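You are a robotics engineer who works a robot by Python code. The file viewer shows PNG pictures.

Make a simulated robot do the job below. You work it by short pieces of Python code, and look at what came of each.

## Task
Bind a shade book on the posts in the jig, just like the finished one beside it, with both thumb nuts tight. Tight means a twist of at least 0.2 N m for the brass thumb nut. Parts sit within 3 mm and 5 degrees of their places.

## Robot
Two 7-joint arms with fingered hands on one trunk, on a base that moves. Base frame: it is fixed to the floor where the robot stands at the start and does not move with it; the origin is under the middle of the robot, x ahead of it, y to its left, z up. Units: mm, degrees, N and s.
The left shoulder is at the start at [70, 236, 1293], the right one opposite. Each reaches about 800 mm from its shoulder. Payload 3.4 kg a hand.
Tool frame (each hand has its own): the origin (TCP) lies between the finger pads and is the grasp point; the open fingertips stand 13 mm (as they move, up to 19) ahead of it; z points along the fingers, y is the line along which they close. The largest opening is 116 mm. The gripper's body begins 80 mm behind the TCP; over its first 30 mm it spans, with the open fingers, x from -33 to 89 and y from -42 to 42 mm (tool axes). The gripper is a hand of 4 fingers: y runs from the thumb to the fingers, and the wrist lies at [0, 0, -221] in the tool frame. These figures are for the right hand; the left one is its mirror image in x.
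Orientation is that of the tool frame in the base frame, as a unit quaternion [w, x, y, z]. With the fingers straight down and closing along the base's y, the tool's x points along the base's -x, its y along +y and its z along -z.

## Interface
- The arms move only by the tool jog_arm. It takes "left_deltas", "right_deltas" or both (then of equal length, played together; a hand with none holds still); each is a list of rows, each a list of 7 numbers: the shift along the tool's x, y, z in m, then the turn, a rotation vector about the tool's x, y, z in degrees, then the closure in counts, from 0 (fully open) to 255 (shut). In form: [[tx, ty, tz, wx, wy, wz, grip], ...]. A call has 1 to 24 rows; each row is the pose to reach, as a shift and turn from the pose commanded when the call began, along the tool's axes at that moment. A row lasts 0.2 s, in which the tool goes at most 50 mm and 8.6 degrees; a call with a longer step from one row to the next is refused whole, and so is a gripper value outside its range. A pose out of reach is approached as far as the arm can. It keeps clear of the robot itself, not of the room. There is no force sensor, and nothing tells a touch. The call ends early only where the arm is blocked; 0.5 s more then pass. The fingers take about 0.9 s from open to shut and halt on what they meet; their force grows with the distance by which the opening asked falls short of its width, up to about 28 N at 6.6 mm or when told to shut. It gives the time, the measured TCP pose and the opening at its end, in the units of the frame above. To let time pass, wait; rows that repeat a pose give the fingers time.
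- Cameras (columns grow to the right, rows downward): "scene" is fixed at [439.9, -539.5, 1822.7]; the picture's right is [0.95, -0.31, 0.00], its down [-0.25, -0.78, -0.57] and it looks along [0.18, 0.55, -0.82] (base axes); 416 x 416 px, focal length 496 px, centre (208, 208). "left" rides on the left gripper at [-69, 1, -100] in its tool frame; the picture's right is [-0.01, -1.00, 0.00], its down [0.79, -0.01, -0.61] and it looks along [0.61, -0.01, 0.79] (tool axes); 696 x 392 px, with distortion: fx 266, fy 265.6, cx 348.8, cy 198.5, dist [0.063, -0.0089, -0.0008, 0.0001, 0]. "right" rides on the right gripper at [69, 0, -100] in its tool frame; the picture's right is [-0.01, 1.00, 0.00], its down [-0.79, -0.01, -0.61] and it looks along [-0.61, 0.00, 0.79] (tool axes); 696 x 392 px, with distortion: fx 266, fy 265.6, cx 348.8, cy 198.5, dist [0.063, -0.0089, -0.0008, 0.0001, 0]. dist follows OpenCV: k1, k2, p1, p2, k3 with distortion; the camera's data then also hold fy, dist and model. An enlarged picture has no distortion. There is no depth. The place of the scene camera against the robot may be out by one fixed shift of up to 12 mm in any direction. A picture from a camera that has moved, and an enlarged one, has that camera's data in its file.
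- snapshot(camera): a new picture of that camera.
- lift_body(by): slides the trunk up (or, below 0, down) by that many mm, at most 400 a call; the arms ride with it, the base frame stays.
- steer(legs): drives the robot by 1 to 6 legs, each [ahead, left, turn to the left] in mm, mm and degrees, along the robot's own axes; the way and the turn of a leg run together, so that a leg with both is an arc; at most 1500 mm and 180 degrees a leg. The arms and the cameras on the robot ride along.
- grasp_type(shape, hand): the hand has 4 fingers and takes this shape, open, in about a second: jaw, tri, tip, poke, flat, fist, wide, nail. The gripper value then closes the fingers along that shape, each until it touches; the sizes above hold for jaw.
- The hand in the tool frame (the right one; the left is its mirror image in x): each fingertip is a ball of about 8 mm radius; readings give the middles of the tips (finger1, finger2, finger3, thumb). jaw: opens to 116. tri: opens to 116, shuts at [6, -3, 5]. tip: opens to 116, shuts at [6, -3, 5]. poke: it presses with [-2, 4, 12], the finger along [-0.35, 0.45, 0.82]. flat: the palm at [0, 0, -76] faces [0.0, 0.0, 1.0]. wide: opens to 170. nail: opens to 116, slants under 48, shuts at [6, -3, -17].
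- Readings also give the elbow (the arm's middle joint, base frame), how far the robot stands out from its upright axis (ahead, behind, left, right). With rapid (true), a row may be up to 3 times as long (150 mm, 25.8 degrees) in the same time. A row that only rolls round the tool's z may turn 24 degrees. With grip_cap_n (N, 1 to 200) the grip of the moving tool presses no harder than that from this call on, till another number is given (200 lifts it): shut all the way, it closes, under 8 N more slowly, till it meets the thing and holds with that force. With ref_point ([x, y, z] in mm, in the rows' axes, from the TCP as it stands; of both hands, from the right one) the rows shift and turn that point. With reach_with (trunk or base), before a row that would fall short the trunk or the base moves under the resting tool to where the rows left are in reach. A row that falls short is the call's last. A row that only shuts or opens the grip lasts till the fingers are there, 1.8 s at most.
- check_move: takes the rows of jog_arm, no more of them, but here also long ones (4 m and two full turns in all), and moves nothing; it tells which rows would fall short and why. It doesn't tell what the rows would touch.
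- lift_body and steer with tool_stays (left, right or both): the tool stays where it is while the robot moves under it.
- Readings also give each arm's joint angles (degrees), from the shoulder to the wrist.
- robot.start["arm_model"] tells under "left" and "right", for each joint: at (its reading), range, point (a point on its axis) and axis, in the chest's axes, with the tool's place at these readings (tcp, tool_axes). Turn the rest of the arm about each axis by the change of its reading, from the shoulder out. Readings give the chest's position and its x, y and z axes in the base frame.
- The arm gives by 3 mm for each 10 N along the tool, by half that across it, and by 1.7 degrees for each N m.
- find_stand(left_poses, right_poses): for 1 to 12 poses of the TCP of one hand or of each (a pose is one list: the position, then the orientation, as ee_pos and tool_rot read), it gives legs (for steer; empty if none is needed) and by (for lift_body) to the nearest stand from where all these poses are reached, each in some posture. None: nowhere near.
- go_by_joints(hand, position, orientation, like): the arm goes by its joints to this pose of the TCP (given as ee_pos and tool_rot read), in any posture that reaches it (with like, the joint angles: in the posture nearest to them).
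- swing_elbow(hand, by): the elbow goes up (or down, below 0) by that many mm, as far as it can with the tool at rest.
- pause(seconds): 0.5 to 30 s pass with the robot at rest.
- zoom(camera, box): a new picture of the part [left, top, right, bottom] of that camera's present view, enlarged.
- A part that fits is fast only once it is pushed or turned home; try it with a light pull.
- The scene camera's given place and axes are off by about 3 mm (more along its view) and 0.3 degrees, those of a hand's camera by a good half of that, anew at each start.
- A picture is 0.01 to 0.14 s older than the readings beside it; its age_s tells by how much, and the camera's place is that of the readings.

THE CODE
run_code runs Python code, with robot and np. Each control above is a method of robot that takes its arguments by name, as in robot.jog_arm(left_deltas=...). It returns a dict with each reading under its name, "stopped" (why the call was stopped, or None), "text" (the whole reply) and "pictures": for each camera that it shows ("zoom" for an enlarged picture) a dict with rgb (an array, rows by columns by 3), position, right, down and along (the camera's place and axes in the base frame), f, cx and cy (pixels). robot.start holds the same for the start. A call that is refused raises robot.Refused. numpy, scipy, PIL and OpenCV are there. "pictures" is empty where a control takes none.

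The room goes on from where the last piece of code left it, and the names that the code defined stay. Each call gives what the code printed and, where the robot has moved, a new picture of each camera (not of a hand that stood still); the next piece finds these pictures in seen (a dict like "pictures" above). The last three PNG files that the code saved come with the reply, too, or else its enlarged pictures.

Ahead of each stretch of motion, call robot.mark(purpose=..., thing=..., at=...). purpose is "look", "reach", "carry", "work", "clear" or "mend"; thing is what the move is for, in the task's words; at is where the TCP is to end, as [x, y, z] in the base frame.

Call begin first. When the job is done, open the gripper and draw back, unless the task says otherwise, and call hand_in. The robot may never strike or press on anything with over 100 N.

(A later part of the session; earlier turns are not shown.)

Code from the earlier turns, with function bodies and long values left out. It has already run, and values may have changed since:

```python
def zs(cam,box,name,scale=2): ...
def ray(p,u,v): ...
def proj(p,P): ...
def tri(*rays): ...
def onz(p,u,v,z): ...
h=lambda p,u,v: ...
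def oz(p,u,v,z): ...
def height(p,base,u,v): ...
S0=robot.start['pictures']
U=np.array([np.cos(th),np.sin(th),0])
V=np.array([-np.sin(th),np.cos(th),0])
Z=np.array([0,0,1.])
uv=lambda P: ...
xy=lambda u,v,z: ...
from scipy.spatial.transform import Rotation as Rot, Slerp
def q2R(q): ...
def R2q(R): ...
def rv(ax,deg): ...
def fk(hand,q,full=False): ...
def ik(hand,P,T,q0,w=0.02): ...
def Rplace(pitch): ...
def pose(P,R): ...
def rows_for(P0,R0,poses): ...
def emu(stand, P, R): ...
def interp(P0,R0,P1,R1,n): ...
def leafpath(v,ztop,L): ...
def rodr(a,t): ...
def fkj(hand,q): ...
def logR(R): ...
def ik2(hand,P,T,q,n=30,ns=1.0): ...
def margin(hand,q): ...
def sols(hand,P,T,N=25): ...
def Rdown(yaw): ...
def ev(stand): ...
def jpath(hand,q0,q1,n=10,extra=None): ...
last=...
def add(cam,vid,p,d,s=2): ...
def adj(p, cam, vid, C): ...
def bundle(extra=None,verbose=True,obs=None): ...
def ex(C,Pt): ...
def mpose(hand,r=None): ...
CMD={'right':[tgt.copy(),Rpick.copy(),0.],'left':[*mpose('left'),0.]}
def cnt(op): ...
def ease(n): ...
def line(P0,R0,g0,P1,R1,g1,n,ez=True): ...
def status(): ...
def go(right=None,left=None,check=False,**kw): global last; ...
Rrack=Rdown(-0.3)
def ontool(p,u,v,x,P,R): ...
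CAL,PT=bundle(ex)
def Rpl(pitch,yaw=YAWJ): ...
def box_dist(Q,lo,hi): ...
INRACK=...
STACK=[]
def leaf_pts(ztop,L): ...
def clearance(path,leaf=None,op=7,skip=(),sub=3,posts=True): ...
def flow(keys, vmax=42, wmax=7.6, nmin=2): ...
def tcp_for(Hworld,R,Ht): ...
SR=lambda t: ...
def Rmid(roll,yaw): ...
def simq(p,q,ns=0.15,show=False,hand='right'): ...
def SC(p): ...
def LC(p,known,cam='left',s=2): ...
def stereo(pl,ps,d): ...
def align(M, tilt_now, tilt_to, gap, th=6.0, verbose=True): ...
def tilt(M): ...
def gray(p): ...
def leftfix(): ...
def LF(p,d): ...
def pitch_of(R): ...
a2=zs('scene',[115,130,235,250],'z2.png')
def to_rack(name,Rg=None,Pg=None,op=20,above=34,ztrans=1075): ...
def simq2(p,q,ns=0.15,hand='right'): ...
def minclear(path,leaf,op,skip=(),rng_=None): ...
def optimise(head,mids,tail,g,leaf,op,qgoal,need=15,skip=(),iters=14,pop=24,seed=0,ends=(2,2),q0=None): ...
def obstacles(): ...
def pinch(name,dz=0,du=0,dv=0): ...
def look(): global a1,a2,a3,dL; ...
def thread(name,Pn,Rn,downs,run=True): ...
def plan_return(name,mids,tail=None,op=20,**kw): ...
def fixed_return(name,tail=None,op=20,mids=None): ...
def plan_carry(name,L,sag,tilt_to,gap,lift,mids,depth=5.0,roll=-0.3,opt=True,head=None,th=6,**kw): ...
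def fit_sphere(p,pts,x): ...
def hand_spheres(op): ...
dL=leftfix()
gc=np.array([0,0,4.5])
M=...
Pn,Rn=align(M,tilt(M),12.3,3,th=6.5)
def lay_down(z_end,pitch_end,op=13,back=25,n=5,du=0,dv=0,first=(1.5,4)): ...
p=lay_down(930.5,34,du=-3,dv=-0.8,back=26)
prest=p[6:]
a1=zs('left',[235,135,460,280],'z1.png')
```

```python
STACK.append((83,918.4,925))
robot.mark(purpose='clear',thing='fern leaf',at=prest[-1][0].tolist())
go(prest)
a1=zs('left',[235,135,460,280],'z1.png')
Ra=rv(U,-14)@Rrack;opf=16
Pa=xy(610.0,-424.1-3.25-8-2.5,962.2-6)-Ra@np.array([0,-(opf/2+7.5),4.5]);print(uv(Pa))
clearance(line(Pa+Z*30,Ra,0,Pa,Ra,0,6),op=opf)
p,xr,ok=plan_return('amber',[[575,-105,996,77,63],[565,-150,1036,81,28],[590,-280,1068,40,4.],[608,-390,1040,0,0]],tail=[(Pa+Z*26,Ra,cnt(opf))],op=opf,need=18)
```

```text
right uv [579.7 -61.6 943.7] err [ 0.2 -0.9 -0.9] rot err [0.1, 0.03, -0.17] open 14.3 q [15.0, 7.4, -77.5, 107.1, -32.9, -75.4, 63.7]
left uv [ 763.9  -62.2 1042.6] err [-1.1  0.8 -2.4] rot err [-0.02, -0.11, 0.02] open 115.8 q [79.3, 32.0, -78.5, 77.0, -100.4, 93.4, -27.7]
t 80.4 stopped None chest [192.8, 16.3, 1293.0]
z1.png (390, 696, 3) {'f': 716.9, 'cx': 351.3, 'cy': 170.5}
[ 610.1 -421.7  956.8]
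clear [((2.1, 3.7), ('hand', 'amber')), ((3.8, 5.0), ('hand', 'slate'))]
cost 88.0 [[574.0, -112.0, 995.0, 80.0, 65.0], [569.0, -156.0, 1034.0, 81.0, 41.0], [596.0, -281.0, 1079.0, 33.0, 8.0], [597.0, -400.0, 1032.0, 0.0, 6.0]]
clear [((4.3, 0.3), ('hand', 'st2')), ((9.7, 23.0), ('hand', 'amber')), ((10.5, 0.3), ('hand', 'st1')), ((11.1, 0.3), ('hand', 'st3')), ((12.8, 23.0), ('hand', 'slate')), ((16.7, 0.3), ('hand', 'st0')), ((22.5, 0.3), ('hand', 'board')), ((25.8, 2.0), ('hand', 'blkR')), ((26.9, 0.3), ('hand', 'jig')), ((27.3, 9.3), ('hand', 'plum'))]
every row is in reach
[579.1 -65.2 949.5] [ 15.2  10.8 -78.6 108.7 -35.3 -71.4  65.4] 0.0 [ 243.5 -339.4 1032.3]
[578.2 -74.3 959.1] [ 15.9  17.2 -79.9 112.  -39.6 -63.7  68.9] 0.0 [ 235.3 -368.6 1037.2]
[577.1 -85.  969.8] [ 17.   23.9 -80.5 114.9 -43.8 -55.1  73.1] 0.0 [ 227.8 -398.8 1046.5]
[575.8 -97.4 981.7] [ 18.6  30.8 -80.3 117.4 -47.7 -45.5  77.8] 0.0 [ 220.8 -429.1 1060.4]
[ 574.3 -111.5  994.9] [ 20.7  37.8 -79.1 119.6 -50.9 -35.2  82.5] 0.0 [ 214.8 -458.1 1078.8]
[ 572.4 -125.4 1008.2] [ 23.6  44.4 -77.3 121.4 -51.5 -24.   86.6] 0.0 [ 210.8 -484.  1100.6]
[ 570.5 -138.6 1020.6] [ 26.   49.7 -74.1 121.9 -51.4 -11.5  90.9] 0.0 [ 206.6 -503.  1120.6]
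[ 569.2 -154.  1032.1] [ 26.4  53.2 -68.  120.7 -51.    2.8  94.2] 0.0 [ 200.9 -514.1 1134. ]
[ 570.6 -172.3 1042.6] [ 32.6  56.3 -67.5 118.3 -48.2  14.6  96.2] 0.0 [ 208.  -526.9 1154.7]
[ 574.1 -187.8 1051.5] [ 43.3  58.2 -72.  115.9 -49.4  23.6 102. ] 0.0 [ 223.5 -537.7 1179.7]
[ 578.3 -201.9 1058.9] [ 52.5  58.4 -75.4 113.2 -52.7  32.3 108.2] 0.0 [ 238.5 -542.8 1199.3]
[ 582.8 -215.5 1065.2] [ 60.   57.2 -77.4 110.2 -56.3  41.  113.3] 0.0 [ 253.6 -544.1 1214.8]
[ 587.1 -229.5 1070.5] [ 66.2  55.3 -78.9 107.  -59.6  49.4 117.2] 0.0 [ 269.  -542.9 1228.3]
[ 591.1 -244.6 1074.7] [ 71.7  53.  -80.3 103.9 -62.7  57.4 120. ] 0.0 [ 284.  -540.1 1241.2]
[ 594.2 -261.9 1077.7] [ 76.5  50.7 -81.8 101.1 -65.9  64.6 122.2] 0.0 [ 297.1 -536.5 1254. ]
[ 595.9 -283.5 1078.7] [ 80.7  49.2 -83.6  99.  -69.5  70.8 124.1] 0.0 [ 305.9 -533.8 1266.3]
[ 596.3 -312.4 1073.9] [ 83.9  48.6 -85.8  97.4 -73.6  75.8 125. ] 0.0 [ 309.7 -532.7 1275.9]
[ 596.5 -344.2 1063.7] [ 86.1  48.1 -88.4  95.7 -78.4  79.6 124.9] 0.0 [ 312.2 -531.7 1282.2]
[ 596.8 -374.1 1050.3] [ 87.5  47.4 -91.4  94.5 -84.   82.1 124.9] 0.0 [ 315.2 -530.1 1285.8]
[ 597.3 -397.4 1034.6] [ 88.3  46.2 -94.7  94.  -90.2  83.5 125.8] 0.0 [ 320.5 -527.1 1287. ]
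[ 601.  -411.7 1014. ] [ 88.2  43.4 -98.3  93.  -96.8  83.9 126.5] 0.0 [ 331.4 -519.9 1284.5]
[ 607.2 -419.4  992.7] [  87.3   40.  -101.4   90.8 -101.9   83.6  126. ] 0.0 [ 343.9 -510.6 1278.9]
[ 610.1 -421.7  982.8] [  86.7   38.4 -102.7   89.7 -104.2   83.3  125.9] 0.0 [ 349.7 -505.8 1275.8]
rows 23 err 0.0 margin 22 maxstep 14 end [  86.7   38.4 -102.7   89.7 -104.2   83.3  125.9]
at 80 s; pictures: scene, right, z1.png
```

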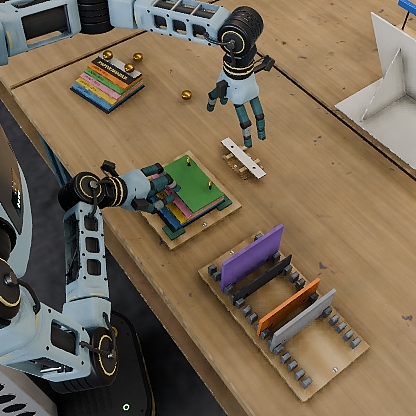

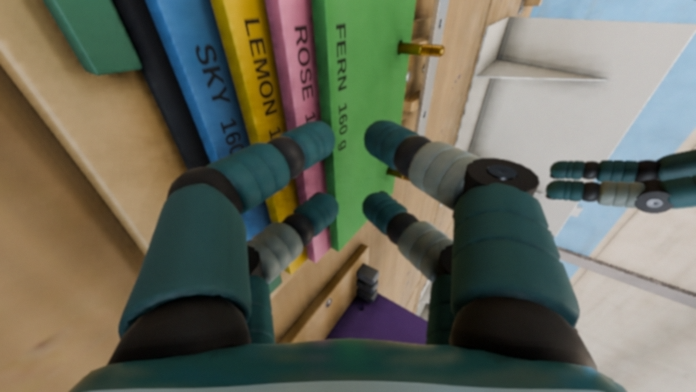

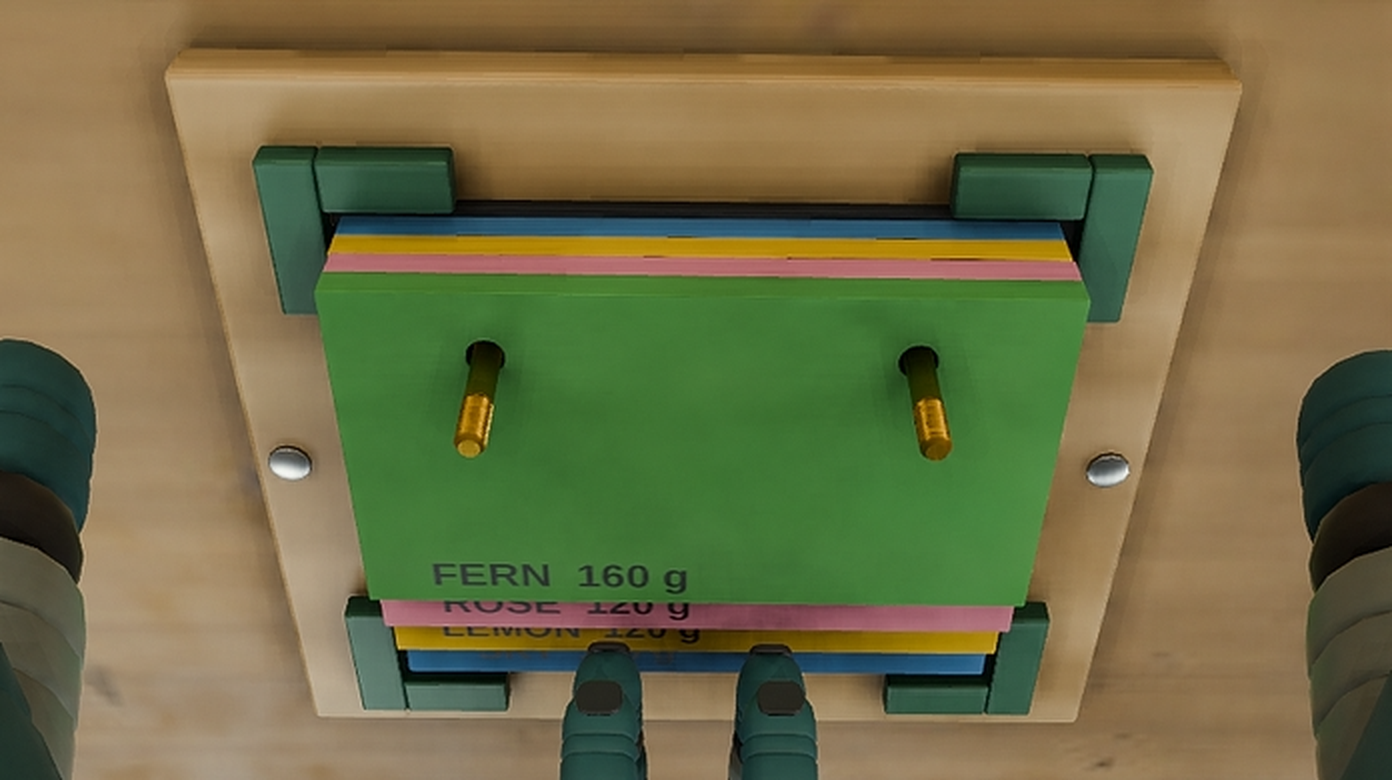

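```python
p,ok=fixed_return('amber',tail=[(Pa+Z*26,Ra,cnt(opf))],op=opf,mids=[[575,-112,996,80,65],[570,-156,1035,81,41],[596,-281,1076,34,7],[606,-400,1032,-1,2]])
if ok:
    robot.mark(purpose='reach',thing='amber leaf',at=Pa.tolist())
    go(p);print(last['right_fingertips'])
    b1=zs('right',[130,0,560,330],'z1.png')
```

```text
clear [((4.3, 0.3), ('hand', 'st2')), ((9.7, 23.0), ('hand', 'amber')), ((10.6, 0.3), ('hand', 'st1')), ((11.1, 0.3), ('hand', 'st3')), ((12.8, 23.0), ('hand', 'slate')), ((16.7, 0.3), ('hand', 'st0')), ((22.5, 0.3), ('hand', 'board')), ((26.0, 2.0), ('hand', 'blkR')), ((26.9, 0.3), ('hand', 'jig')), ((27.8, 9.3), ('hand', 'plum'))]
rows 23 err 0.0 margin 22 maxstep 14 end [  87.1   38.3 -103.3   89.7 -103.9   83.   126. ]
every row is in reach
right uv [ 610.  -422.8  981.9] err [-0.  -1.1 -0.9] rot err [0.14, -0.03, 0.11] open 14.8 q [84.8, 39.0, -99.6, 90.1, -106.0, 84.9, 125.5]
left uv [ 763.4  -63.4 1044.5] err [-1.6 -0.4 -0.5] rot err [0.09, -0.13, 0.02] open 115.8 q [79.2, 32.2, -78.5, 77.4, -100.4, 93.4, -27.5]
t 86.1 stopped None chest [193.3, 15.3, 1294.9]
[[18.6, 16.0, 4.0], [-19.2, 16.1, 5.8], [-19.0, -16.8, 4.7], [19.3, -16.2, 4.3]]
z1.png (390, 696, 3) {'f': 321.3, 'cx': 352.1, 'cy': 232.5}
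at 86 s; pictures: scene, right, z1.png
```

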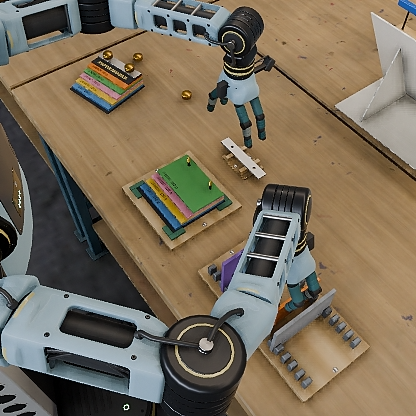

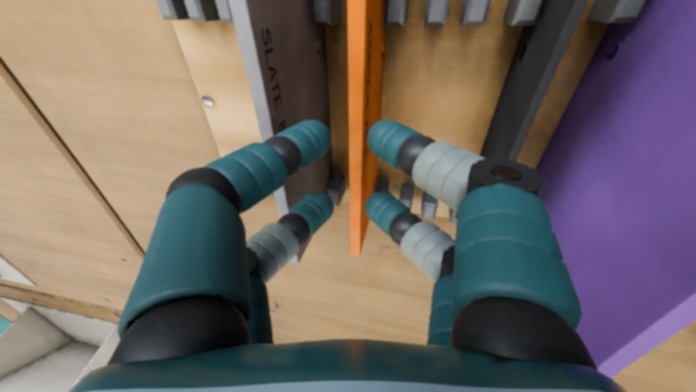

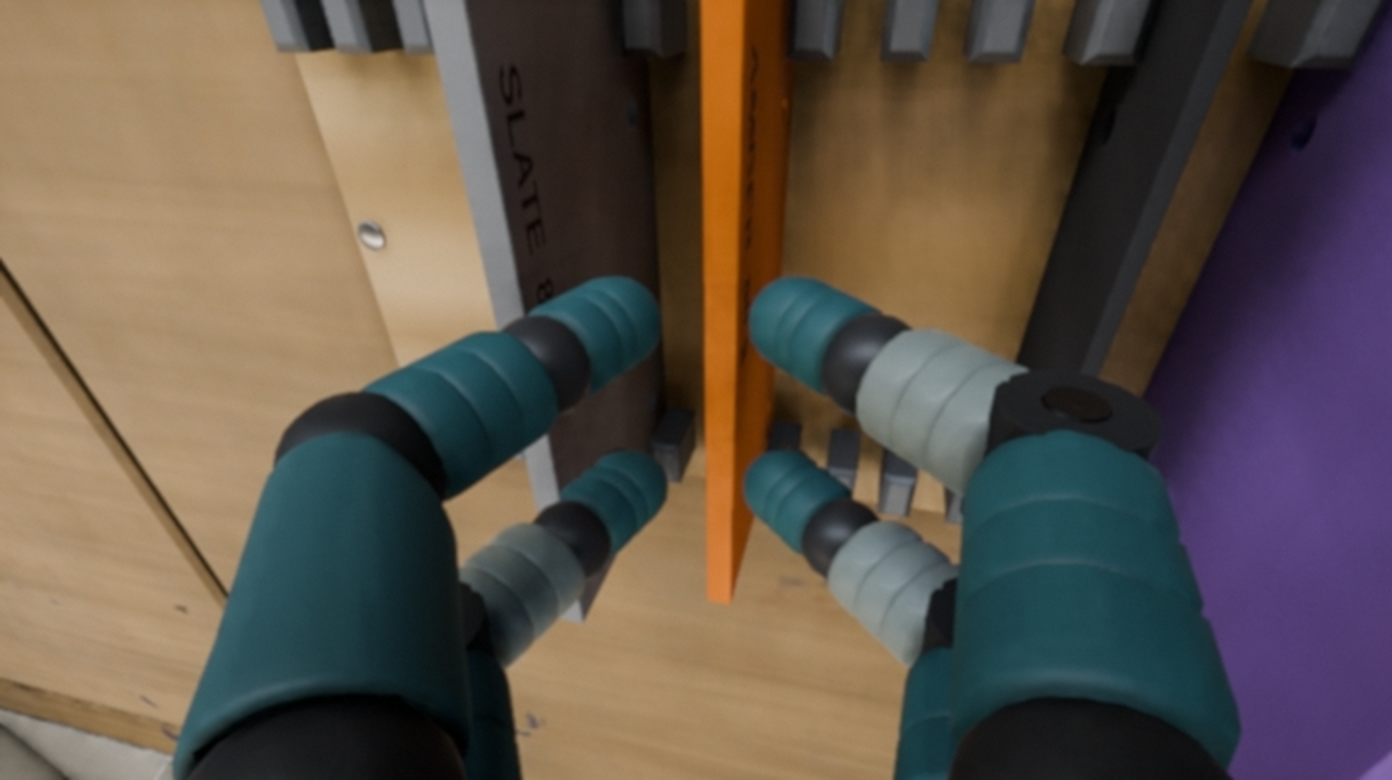

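```python
HE=[]
for S_,r_ in ((S0['right'],robot.start),):
    pass
P,R=mpose('right');pr_=adj(b1,'right','x',CAL)
Rc_=R.T@np.column_stack([pr_['right'],pr_['down'],pr_['along']]);print(np.round(Rc_,3),R.T@(pr_['position']-P))
def nominal(p,hand='right'):
    q=adj(p,hand,'x',CAL);P,R=mpose(hand);q=dict(q)
    q['position']=P+R@(np.array([69.2,0.6,-99.5]) if hand=='right' else np.array([-69,1,-100.]));return q
q_=nominal(b1)
print('amber',uv(oz(q_,720,602,962.2)),uv(oz(q_,722,3,962.2)),'slate',uv(oz(q_,574,620,978)),uv(oz(q_,445,3,978)))
print([uv(P+R@np.array(t)) for t in last['right_fingertips']])
```

```text
[[-0.  -0.8 -0.6]
 [ 1.  -0.  -0. ]
 [ 0.  -0.6  0.8]] [  68.6    1.3 -100.9]
amber [ 679.6 -424.2  962.2] [ 544.2 -424.1  962.2] slate [ 678.8 -461.   978. ] [ 543.5 -460.9  978. ]
[array([ 591.5, -408.1,  974.1]), array([ 629.3, -408.6,  972.4]), array([ 629. , -440.3,  981.4]), array([ 590.7, -439.5,  981.6])]
at 86 s; pictures: none, as the robot has not moved
```

```python
Pg=Pa+V*1.6+Z*0.7
p=line(*CMD['right'],Pg,Ra,cnt(opf),4)+[(Pg,Ra,255)]
robot.mark(purpose='reach',thing='amber leaf',at=Pg.tolist())
go(p,grip_cap_n=10);print(last['right_fingertips'])
b1=zs('right',[130,0,560,330],'z1.png')
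b3=zs('scene',[245,260,345,360],'z3.png')
```

```text
right uv [ 610.9 -421.7  956.7] err [ 0.8 -1.6 -0.8] rot err [0.27, 0.07, 0.21] open 3.2 q [82.2, 37.9, -100.6, 88.5, -107.7, 82.4, 126.0]
left uv [ 763.6  -63.5 1043.7] err [-1.4 -0.5 -1.3] rot err [0.09, -0.13, 0.02] open 115.8 q [79.2, 32.2, -78.5, 77.4, -100.4, 93.4, -27.5]
t 88.5 stopped None chest [193.5, 13.1, 1294.0]
[[19.2, 9.3, 4.3], [-19.0, 8.6, 3.8], [-18.9, -8.9, 4.0], [19.1, -9.7, 4.4]]
z1.png (390, 696, 3) {'f': 321.3, 'cx': 352.1, 'cy': 232.5}
z3.png (416, 416, 3) {'f': 2064.1, 'cx': -153.9, 'cy': -216.3}
at 89 s; pictures: scene, right, z1.png, z3.png
```

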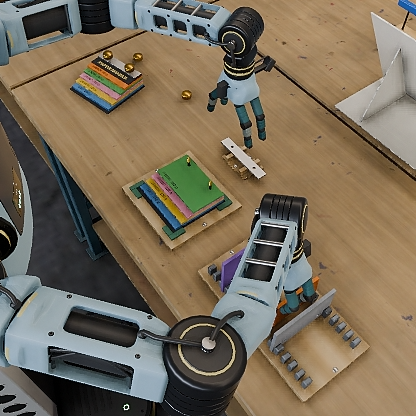

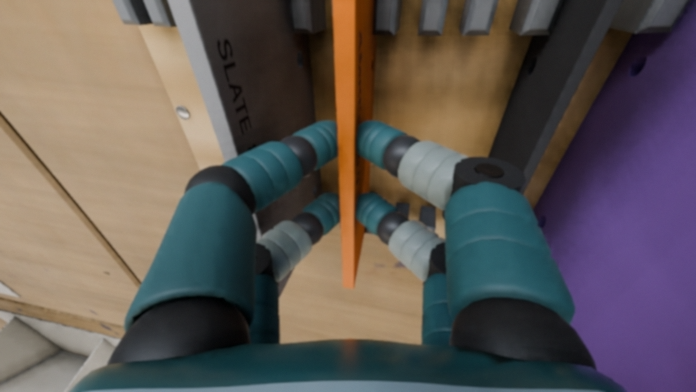

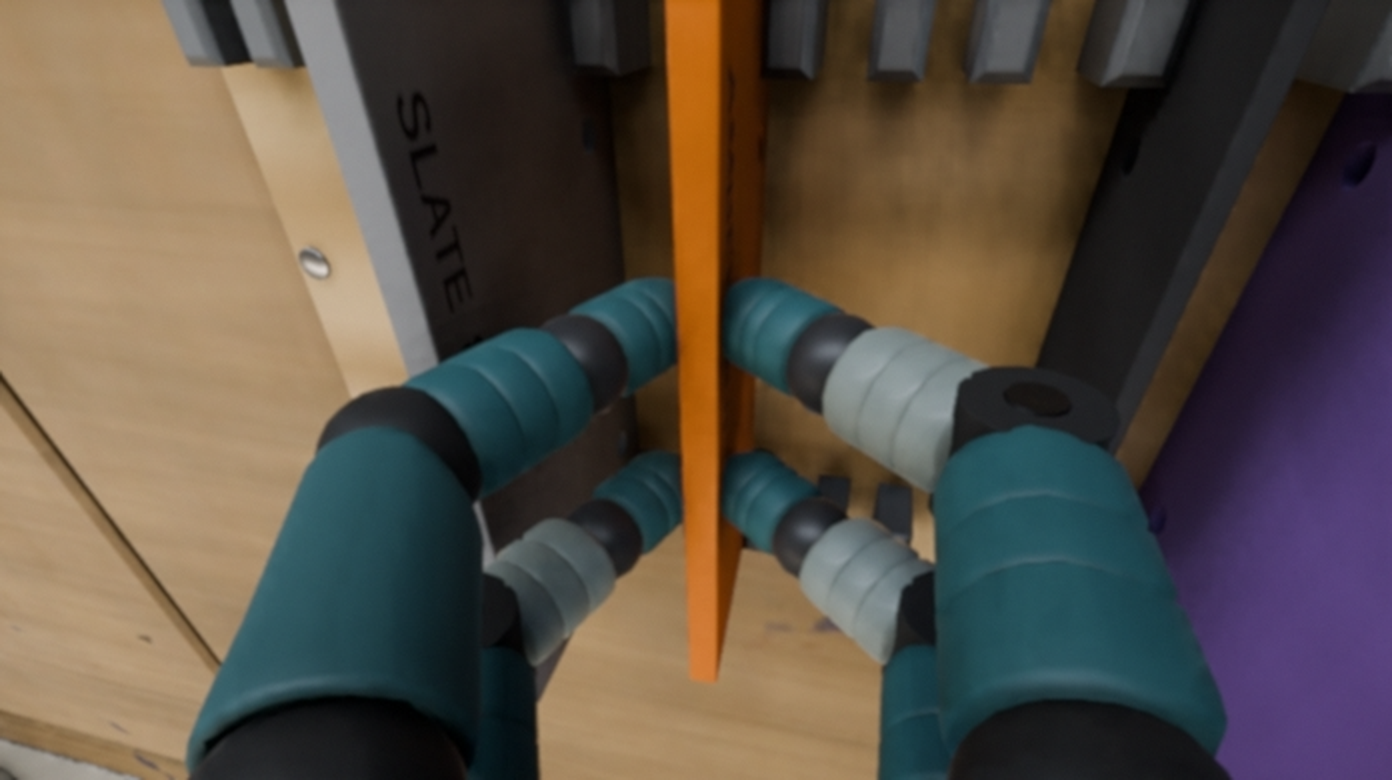

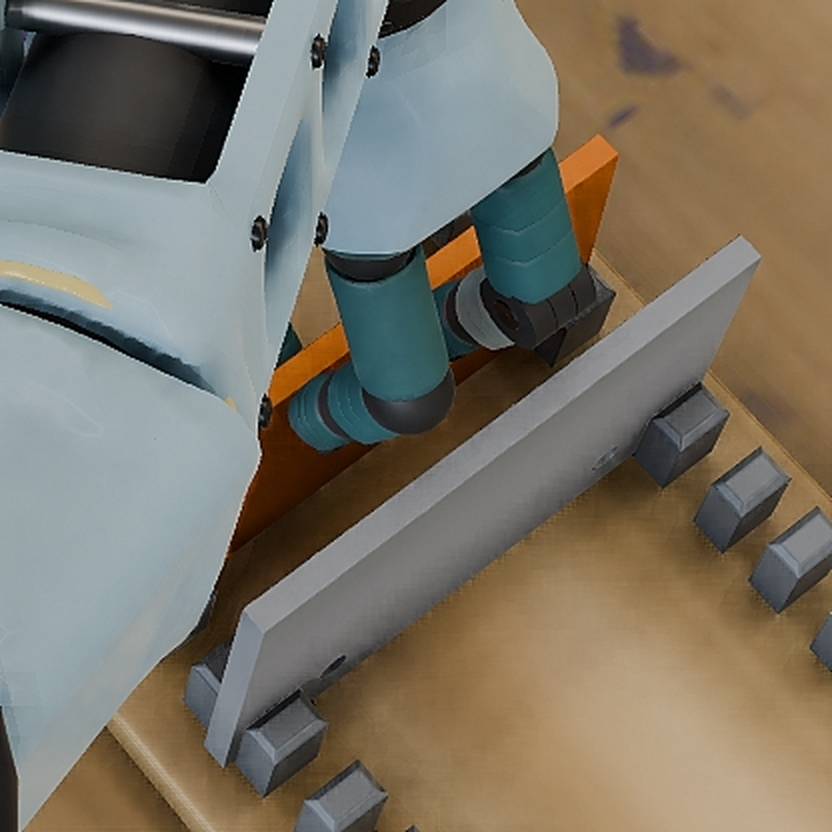

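```python
G0=CMD['right'][0]+CMD['right'][1]@gc
p=[]
for dz,dv,ps in [(6,0,-13),(17,-0.5,-9.5),(34,0,-5),(58,2,-1),(82,6,3)]:
    R=rv(U,ps)@Rrack;p.append((G0+Z*dz+V*dv-R@gc,R,255))
clearance([tuple(CMD['right'])]+p,op=3,skip=('amber',))
robot.mark(purpose='carry',thing='amber leaf',at=xy(614,-62,972).tolist())
go(p);print(last['right_fingertips'])
Pc,Rc,g=CMD['right']
p,xc=plan_carry('amber',67,1.5,12.5,11,0,[(604,-340,1085,30,4),(594,-170,1055,68,18),(598,-82,1008,84,62)],depth=5.5,head=[(Pc,Rc,255)],need=22,th=6.5)
```

```text
clear [((10.3, 0.3), ('hand', 'slate'))]
right uv [ 610.5 -414.9 1039.9] err [0.5 0.5 0.3] rot err [-0.08, 0.1, 0.09] open 3.3 q [86.1, 45.8, -89.9, 89.2, -90.2, 85.9, 115.0]
left uv [ 763.7  -63.1 1043.7] err [-1.3 -0.1 -1.3] rot err [0.09, -0.13, 0.02] open 115.8 q [79.2, 32.2, -78.5, 77.4, -100.4, 93.4, -27.6]
t 90.2 stopped None chest [193.3, 13.4, 1294.0]
[[19.2, 10.3, 3.7], [-19.0, 8.6, 3.8], [-18.9, -8.9, 4.0], [19.1, -8.3, 4.4]]
end [614.4 -61.3 972.9]
cost 76.4 [[605.0, -377.0, 1090.0, 23.0, 7.0], [584.0, -197.0, 1075.0, 66.0, 15.0], [600.0, -84.0, 1024.0, 89.0, 60.0]]
clear [((7.4, 20.0), ('leaf', 'postA')), ((8.9, 20.0), ('leaf', 'postB')), ((14.1, 20.0), ('hand', 'st2')), ((14.9, 20.0), ('hand', 'st3')), ((19.2, 20.0), ('hand', 'st1')), ((24.8, 4.7), ('leaf', 'plum')), ((25.7, 20.0), ('hand', 'st0'))]
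every row is in reach
[ 609.1 -409.8 1054.1] [ 85.9  47.  -88.3  88.4 -86.3  85.6 114.5] 0.0 [ 316.8 -529.  1281.6]
[ 607.1 -396.  1077.8] [ 85.9  49.1 -85.1  88.9 -79.7  85.1 115.5] 0.0 [ 307.8 -534.2 1283.5]
[ 604.8 -378.3 1089.4] [ 84.4  51.  -82.6  89.8 -73.8  82.9 116.5] 0.0 [ 299.6 -538.2 1280. ]
[ 601.5 -354.9 1089. ] [ 81.2  52.6 -80.9  91.6 -68.5  78.5 117. ] 0.0 [ 291.5 -541.4 1271. ]
[ 597.5 -325.6 1087.5] [ 77.3  54.  -79.3  94.6 -63.6  72.9 116.8] 0.0 [ 283.6 -543.7 1260.3]
[ 593.1 -292.5 1085.2] [ 72.8  54.9 -77.9  98.  -59.2  66.2 115.8] 0.0 [ 276.7 -544.5 1247.9]
[ 588.9 -257.  1082.2] [ 67.7  55.1 -76.7 101.4 -55.1  58.7 113.7] 0.0 [ 271.6 -543.3 1233.4]
[ 585.4 -219.7 1078.3] [ 61.9  54.2 -75.6 104.5 -51.7  50.4 110.3] 0.0 [ 268.5 -539.4 1215.6]
[ 584.7 -184.1 1072.6] [ 55.5  52.6 -74.7 107.7 -49.6  40.4 106.4] 0.0 [ 265.2 -533.  1195. ]
[ 586.2 -159.  1066. ] [ 49.3  51.6 -74.3 111.3 -49.6  28.8 103.4] 0.0 [ 257.7 -527.1 1176.4]
[ 588.4 -139.5 1059.1] [ 43.2  50.  -74.1 114.2 -50.7  17.2 100.5] 0.0 [ 250.3 -518.9 1157.2]
[ 590.8 -123.1 1051.9] [ 36.8  47.3 -73.5 116.1 -52.5   6.1  97.4] 0.0 [ 243.2 -506.3 1135.2]
[ 593.5 -108.8 1044.1] [ 29.8  43.1 -72.5 116.6 -55.5  -4.   94.5] 0.0 [ 235.  -487.7 1110.2]
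[ 596.4  -96.3 1035.6] [ 23.3  38.  -71.8 115.8 -59.8 -13.4  92.7] 0.0 [ 226.5 -463.4 1085.3]
[ 599.5  -85.5 1025.9] [ 18.6  32.3 -72.4 113.8 -63.4 -22.9  91.1] 0.0 [ 221.2 -436.6 1065. ]
[ 602.9  -76.7 1014.3] [ 15.4  26.3 -73.6 111.  -64.3 -32.5  88.1] 0.0 [ 219.4 -408.4 1049.2]
[ 606.5  -69.4 1001.4] [ 12.5  20.  -74.2 107.4 -64.6 -41.3  84.5] 0.0 [ 218.6 -377.3 1036.7]
[610.2 -64.2 988.1] [ 10.1  13.5 -74.2 103.  -64.9 -49.2  81.2] 0.0 [ 218.7 -345.2 1028.3]
[613.1 -61.8 977.5] [  8.5   8.4 -73.8  99.1 -65.  -55.   78.9] 0.0 [ 219.9 -319.7 1024.7]
[614.4 -61.3 972.9] [  7.9   6.1 -73.5  97.3 -65.  -57.4  78.1] 0.0 [ 220.8 -308.9 1023.9]
rows 20 err 0.0 margin 27 maxstep 12 end [  7.9   6.1 -73.5  97.3 -65.  -57.4  78.1]
at 90 s; pictures: scene, right
```

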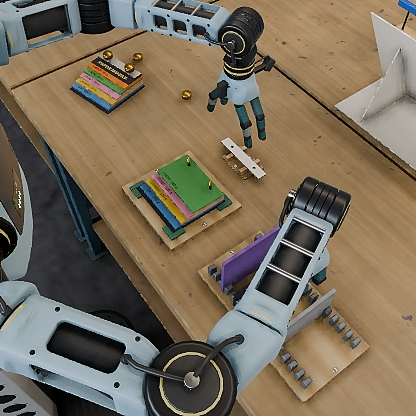

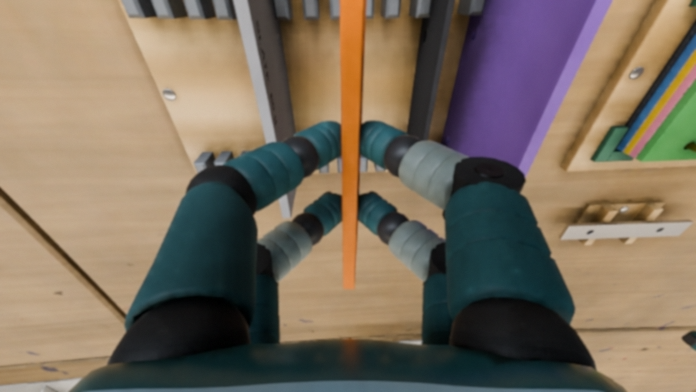

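```python
robot.mark(purpose='carry',thing='amber leaf',at=p[-1][0].tolist())
go(p,grip_cap_n=200);INRACK.pop('amber');print(last['right_fingertips'])
look()
```

```text
right uv [614.4 -63.8 971.9] err [-0.  -2.5 -1. ] rot err [-0.1, 0.22, 0.1] open 3.5 q [8.5, 6.5, -73.9, 97.8, -64.5, -57.9, 77.9]
left uv [ 764.8  -62.7 1043.6] err [-0.2  0.3 -1.4] rot err [-0.02, -0.11, 0.02] open 115.8 q [79.2, 32.0, -78.5, 77.0, -100.4, 93.4, -27.8]
t 95.5 stopped None chest [192.5, 15.4, 1294.0]
[[19.1, 8.2, 4.3], [-18.9, 8.9, 3.9], [-18.2, -8.0, 4.2], [18.9, -6.4, 3.3]]
left fix 12 [0.54, 0.58, 0.58, 0.05, -0.01, -0.11] rms px 0.19
z1.png (390, 696, 3) {'f': 599.3, 'cx': 345.2, 'cy': 64.1}
z2.png (416, 416, 3) {'f': 2064.1, 'cx': 303.7, 'cy': 345.3}
at 96 s; pictures: scene, right, z1.png, z2.png
```

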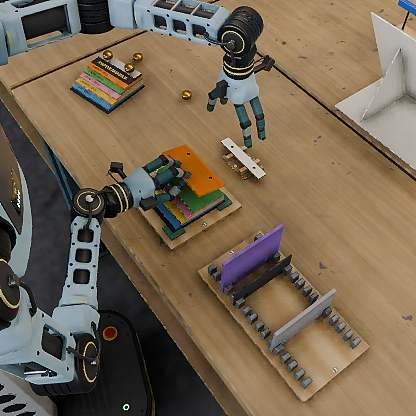

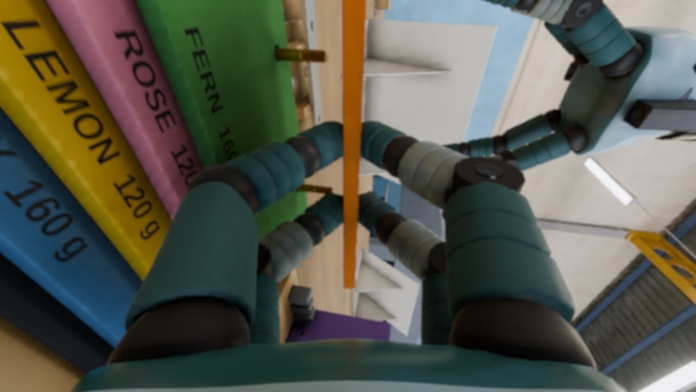

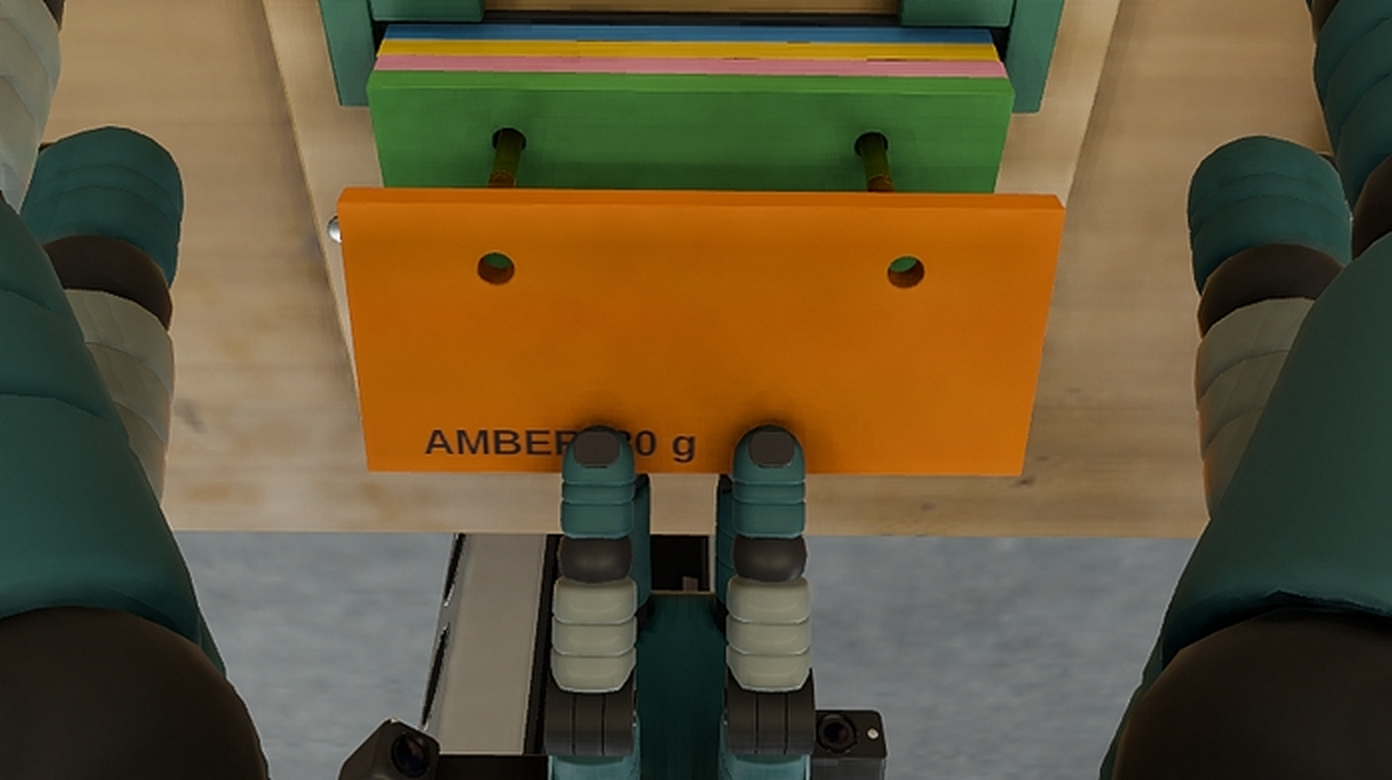

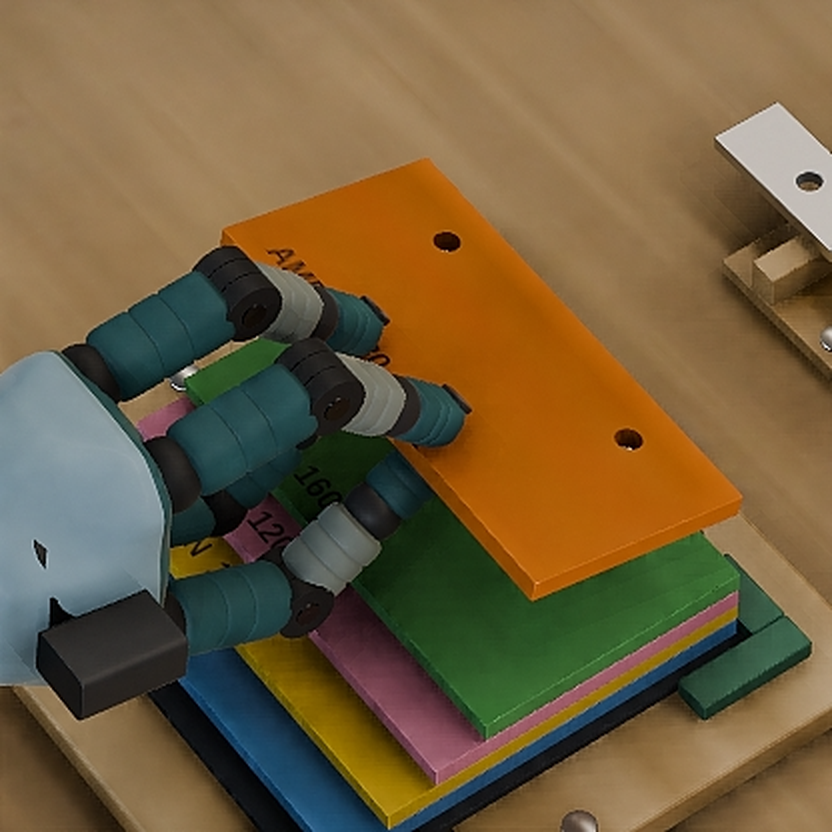

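```python
M=stereo(LF(a1,dL),SC(a2),{'hA':((496,268.5),(447,241.5)),'hB':((906,272),(628.5,439)),'cFL':((337,203),(428,158)),'cFR':((1065,211),(742,495)),'cNL':((368,470),(221,232)),'cNR':((1022,475),(535,585)),'gFR':((1014,94),(739,572))})
print(tilt(M))
Pn,Rn=align(M,tilt(M),13.3,3,th=6.5)
p=thread('amber leaf',Pn,Rn,(2,4.5,7,9),run=False);print(uv(p[-1][0]),pitch_of(Rn))
```

```text
hA [661.7 -23.9 967.7] [0.2, 0.2] tool [40.   5.4 47.1]
hB [ 660.7 -107.6  967. ] [0.3, 0.3] tool [-43.7   3.9  46.6]
cFL [676.6   6.5 964.8] [0.1, 0.1] tool [70.4  5.6 62.2]
cFR [ 674.8 -138.2  963.8] [0.3, 0.3] tool [-74.2   3.4  61.1]
cNL [610.    7.6 978.3] [0.1, 0.1] tool [71.3  5.9 -5.8]
cNR [ 608.5 -138.2  977.9] [0.4, 0.4] tool [-74.4   4.2  -6.7]
gFR [ 676.7 -135.8  926.3] [0.2, 0.2] tool [-71.6 -33.   70.2]
11.731946506968066
holes off (u,v,z) [-0.7 -2.8  6. ] turn [-0.51, 0.0, 0.5] tcp shift [ 0.8  2.4 -4.8]
clear [((2.7, 6.0), ('hand', 'st2')), ((2.9, 6.0), ('hand', 'st3')), ((6.6, 6.0), ('hand', 'st1')), ((13.1, 6.0), ('hand', 'st0')), ((19.2, 6.0), ('hand', 'board')), ((23.9, 6.0), ('hand', 'jig')), ((26.7, 6.0), ('hand', 'blkL'))]
[615.2 -58.9 959.1] 12.568005125940994
at 96 s; pictures: none, as the robot has not moved
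```

```python
STACK[:]=[(131,898.5,905.4),(115,905.4,912.3),(99,912.3,919.2),(83,919.2,926.1)]
Pn,Rn=align(M,tilt(M),13.3,2.2,th=7)
p=line(*CMD['right'],Pn-V*0.3,Rn,255,2,ez=False)
go(p);look()
```

```text
holes off (u,v,z) [-0.8 -2.8  6.3] turn [-0.51, 0.0, 0.5] tcp shift [ 0.9  2.4 -5.1]
right uv [616.8 -58.6 968.5] err [1.5 0.6 0.7] rot err [-0.1, -0.32, -0.1] open 3.5 q [8.6, 6.1, -73.7, 97.5, -62.8, -57.6, 76.2]
left uv [ 764.9  -62.7 1043.6] err [-0.1  0.3 -1.4] rot err [-0.02, -0.11, 0.02] open 115.8 q [79.2, 32.0, -78.5, 77.0, -100.4, 93.4, -27.7]
t 96.3 stopped None chest [192.5, 15.4, 1294.0]
left fix 12 [0.55, 0.62, 0.56, 0.04, -0.02, -0.11] rms px 0.18
z1.png (390, 696, 3) {'f': 599.3, 'cx': 345.2, 'cy': 64.1}
z2.png (416, 416, 3) {'f': 2064.1, 'cx': 303.7, 'cy': 345.3}
at 96 s; pictures: scene, right, z1.png, z2.png
```

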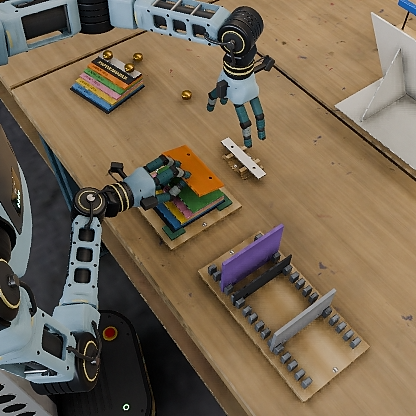

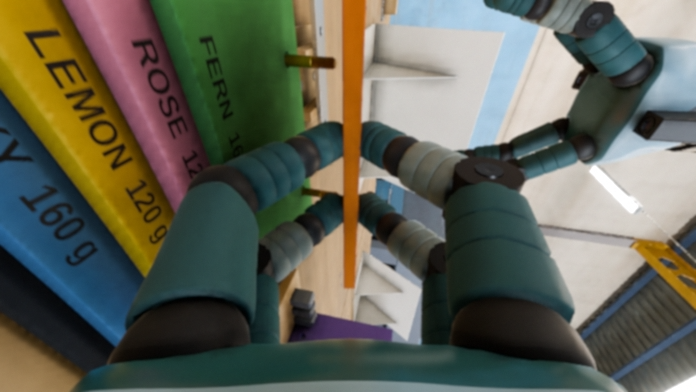

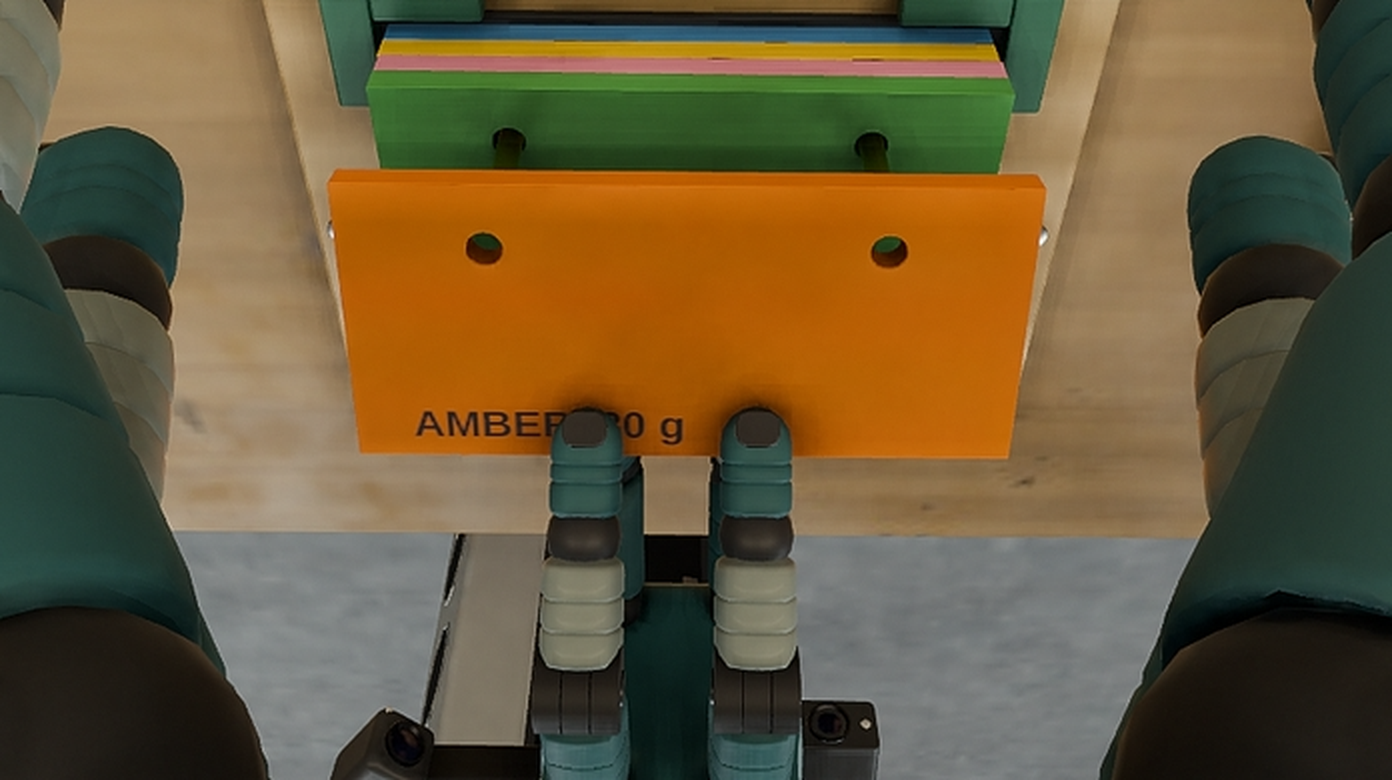

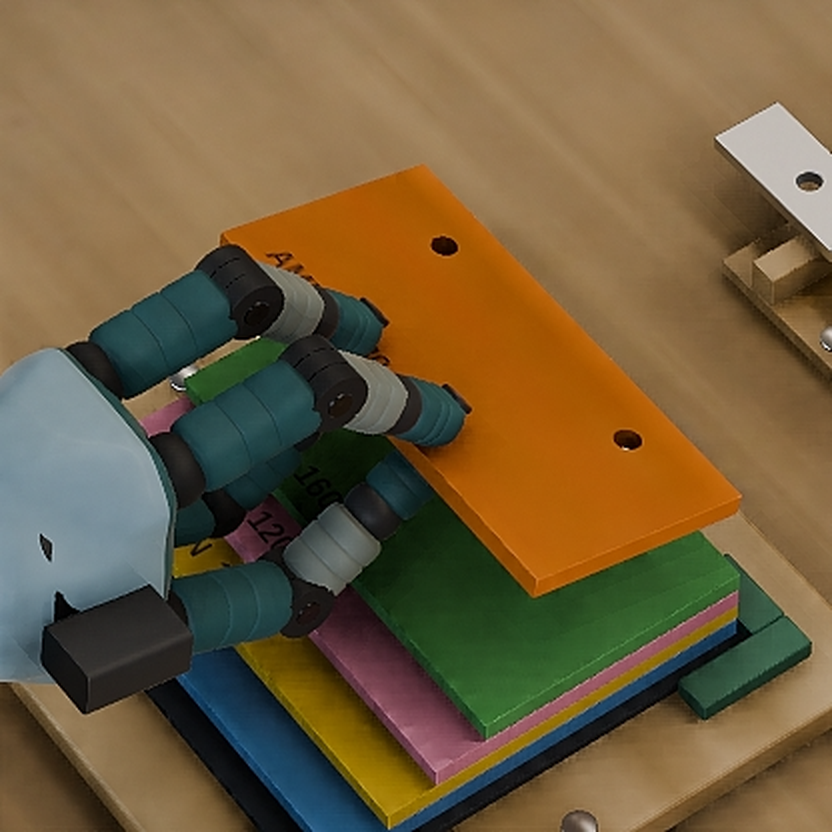

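```python
M=stereo(LF(a1,dL),SC(a2),{'hA':((484.5,248.5),(444,245.5)),'hB':((889,251.5),(627.5,440)),'cFL':((328,184),(425,164)),'cFR':((1046,190),(741,494)),'cNL':((360,452),(220,233)),'cNR':((1008,459),(536,581))})
print(tilt(M))
Pn,Rn=align(M,tilt(M),13.0,0,th=7)
p=[(Pn-Z*d,Rn,255) for d in (0,3,5,6.5)];clearance([tuple(CMD['right'])]+p);print(uv(p[-1][0]))
```

```text
hA [662.6 -20.9 962.7] [0.2, 0.2] tool [37.6  4.7 46. ]
hB [ 662.4 -104.7  962.5] [0.1, 0.1] tool [-46.2   3.   45.8]
cFL [677.2   9.3 959.5] [0.0, 0.0] tool [67.8  5.1 60.9]
cFR [ 676.8 -135.1  959.6] [0.2, 0.2] tool [-76.6   2.8  60.5]
cNL [611.2  10.2 974.5] [0.1, 0.1] tool [68.8  5.8 -6.8]
cNR [ 610.6 -135.4  975. ] [0.2, 0.2] tool [-76.9   3.8  -7.5]
12.917986486350147
holes off (u,v,z) [0.5 0.2 3.8] turn [-0.18, 0.0, -0.02] tcp shift [-0.5 -0.2 -3.7]
clear [((0.6, 4.0), ('hand', 'st2')), ((0.9, 4.0), ('hand', 'st3')), ((4.3, 4.0), ('hand', 'st1')), ((11.2, 4.0), ('hand', 'st0')), ((17.6, 4.0), ('hand', 'board')), ((22.3, 4.0), ('hand', 'jig')), ((26.0, 4.0), ('hand', 'blkL'))]
[614.8 -59.4 957.5]
at 96 s; pictures: none, as the robot has not moved
```

```python
p=[(Pn-Z*d,Rn,255) for d in (-1,1.5,4,6.3)]
robot.mark(purpose='carry',thing='amber leaf',at=p[-1][0].tolist())
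go(p)
a1=zs('left',[265,160,435,280],'z1.png')
a2=zs('scene',[135,130,235,230],'z2.png')
```

```text
right uv [615.9 -60.1 959.2] err [ 1.1 -0.7  1.5] rot err [-0.06, -0.21, -0.02] open 3.5 q [8.5, 5.9, -73.9, 95.7, -64.0, -57.0, 78.1]
left uv [ 764.9  -63.  1043.5] err [-0.1  0.  -1.5] rot err [0.09, -0.13, 0.02] open 115.8 q [79.2, 32.0, -78.5, 77.0, -100.4, 93.4, -27.7]
t 97.5 stopped None chest [192.6, 15.3, 1294.0]
z1.png (390, 696, 3) {'f': 865.8, 'cx': 344.1, 'cy': 125.1}
z2.png (416, 416, 3) {'f': 2064.1, 'cx': 303.7, 'cy': 324.5}
at 97 s; pictures: scene, right, z1.png, z2.png
```

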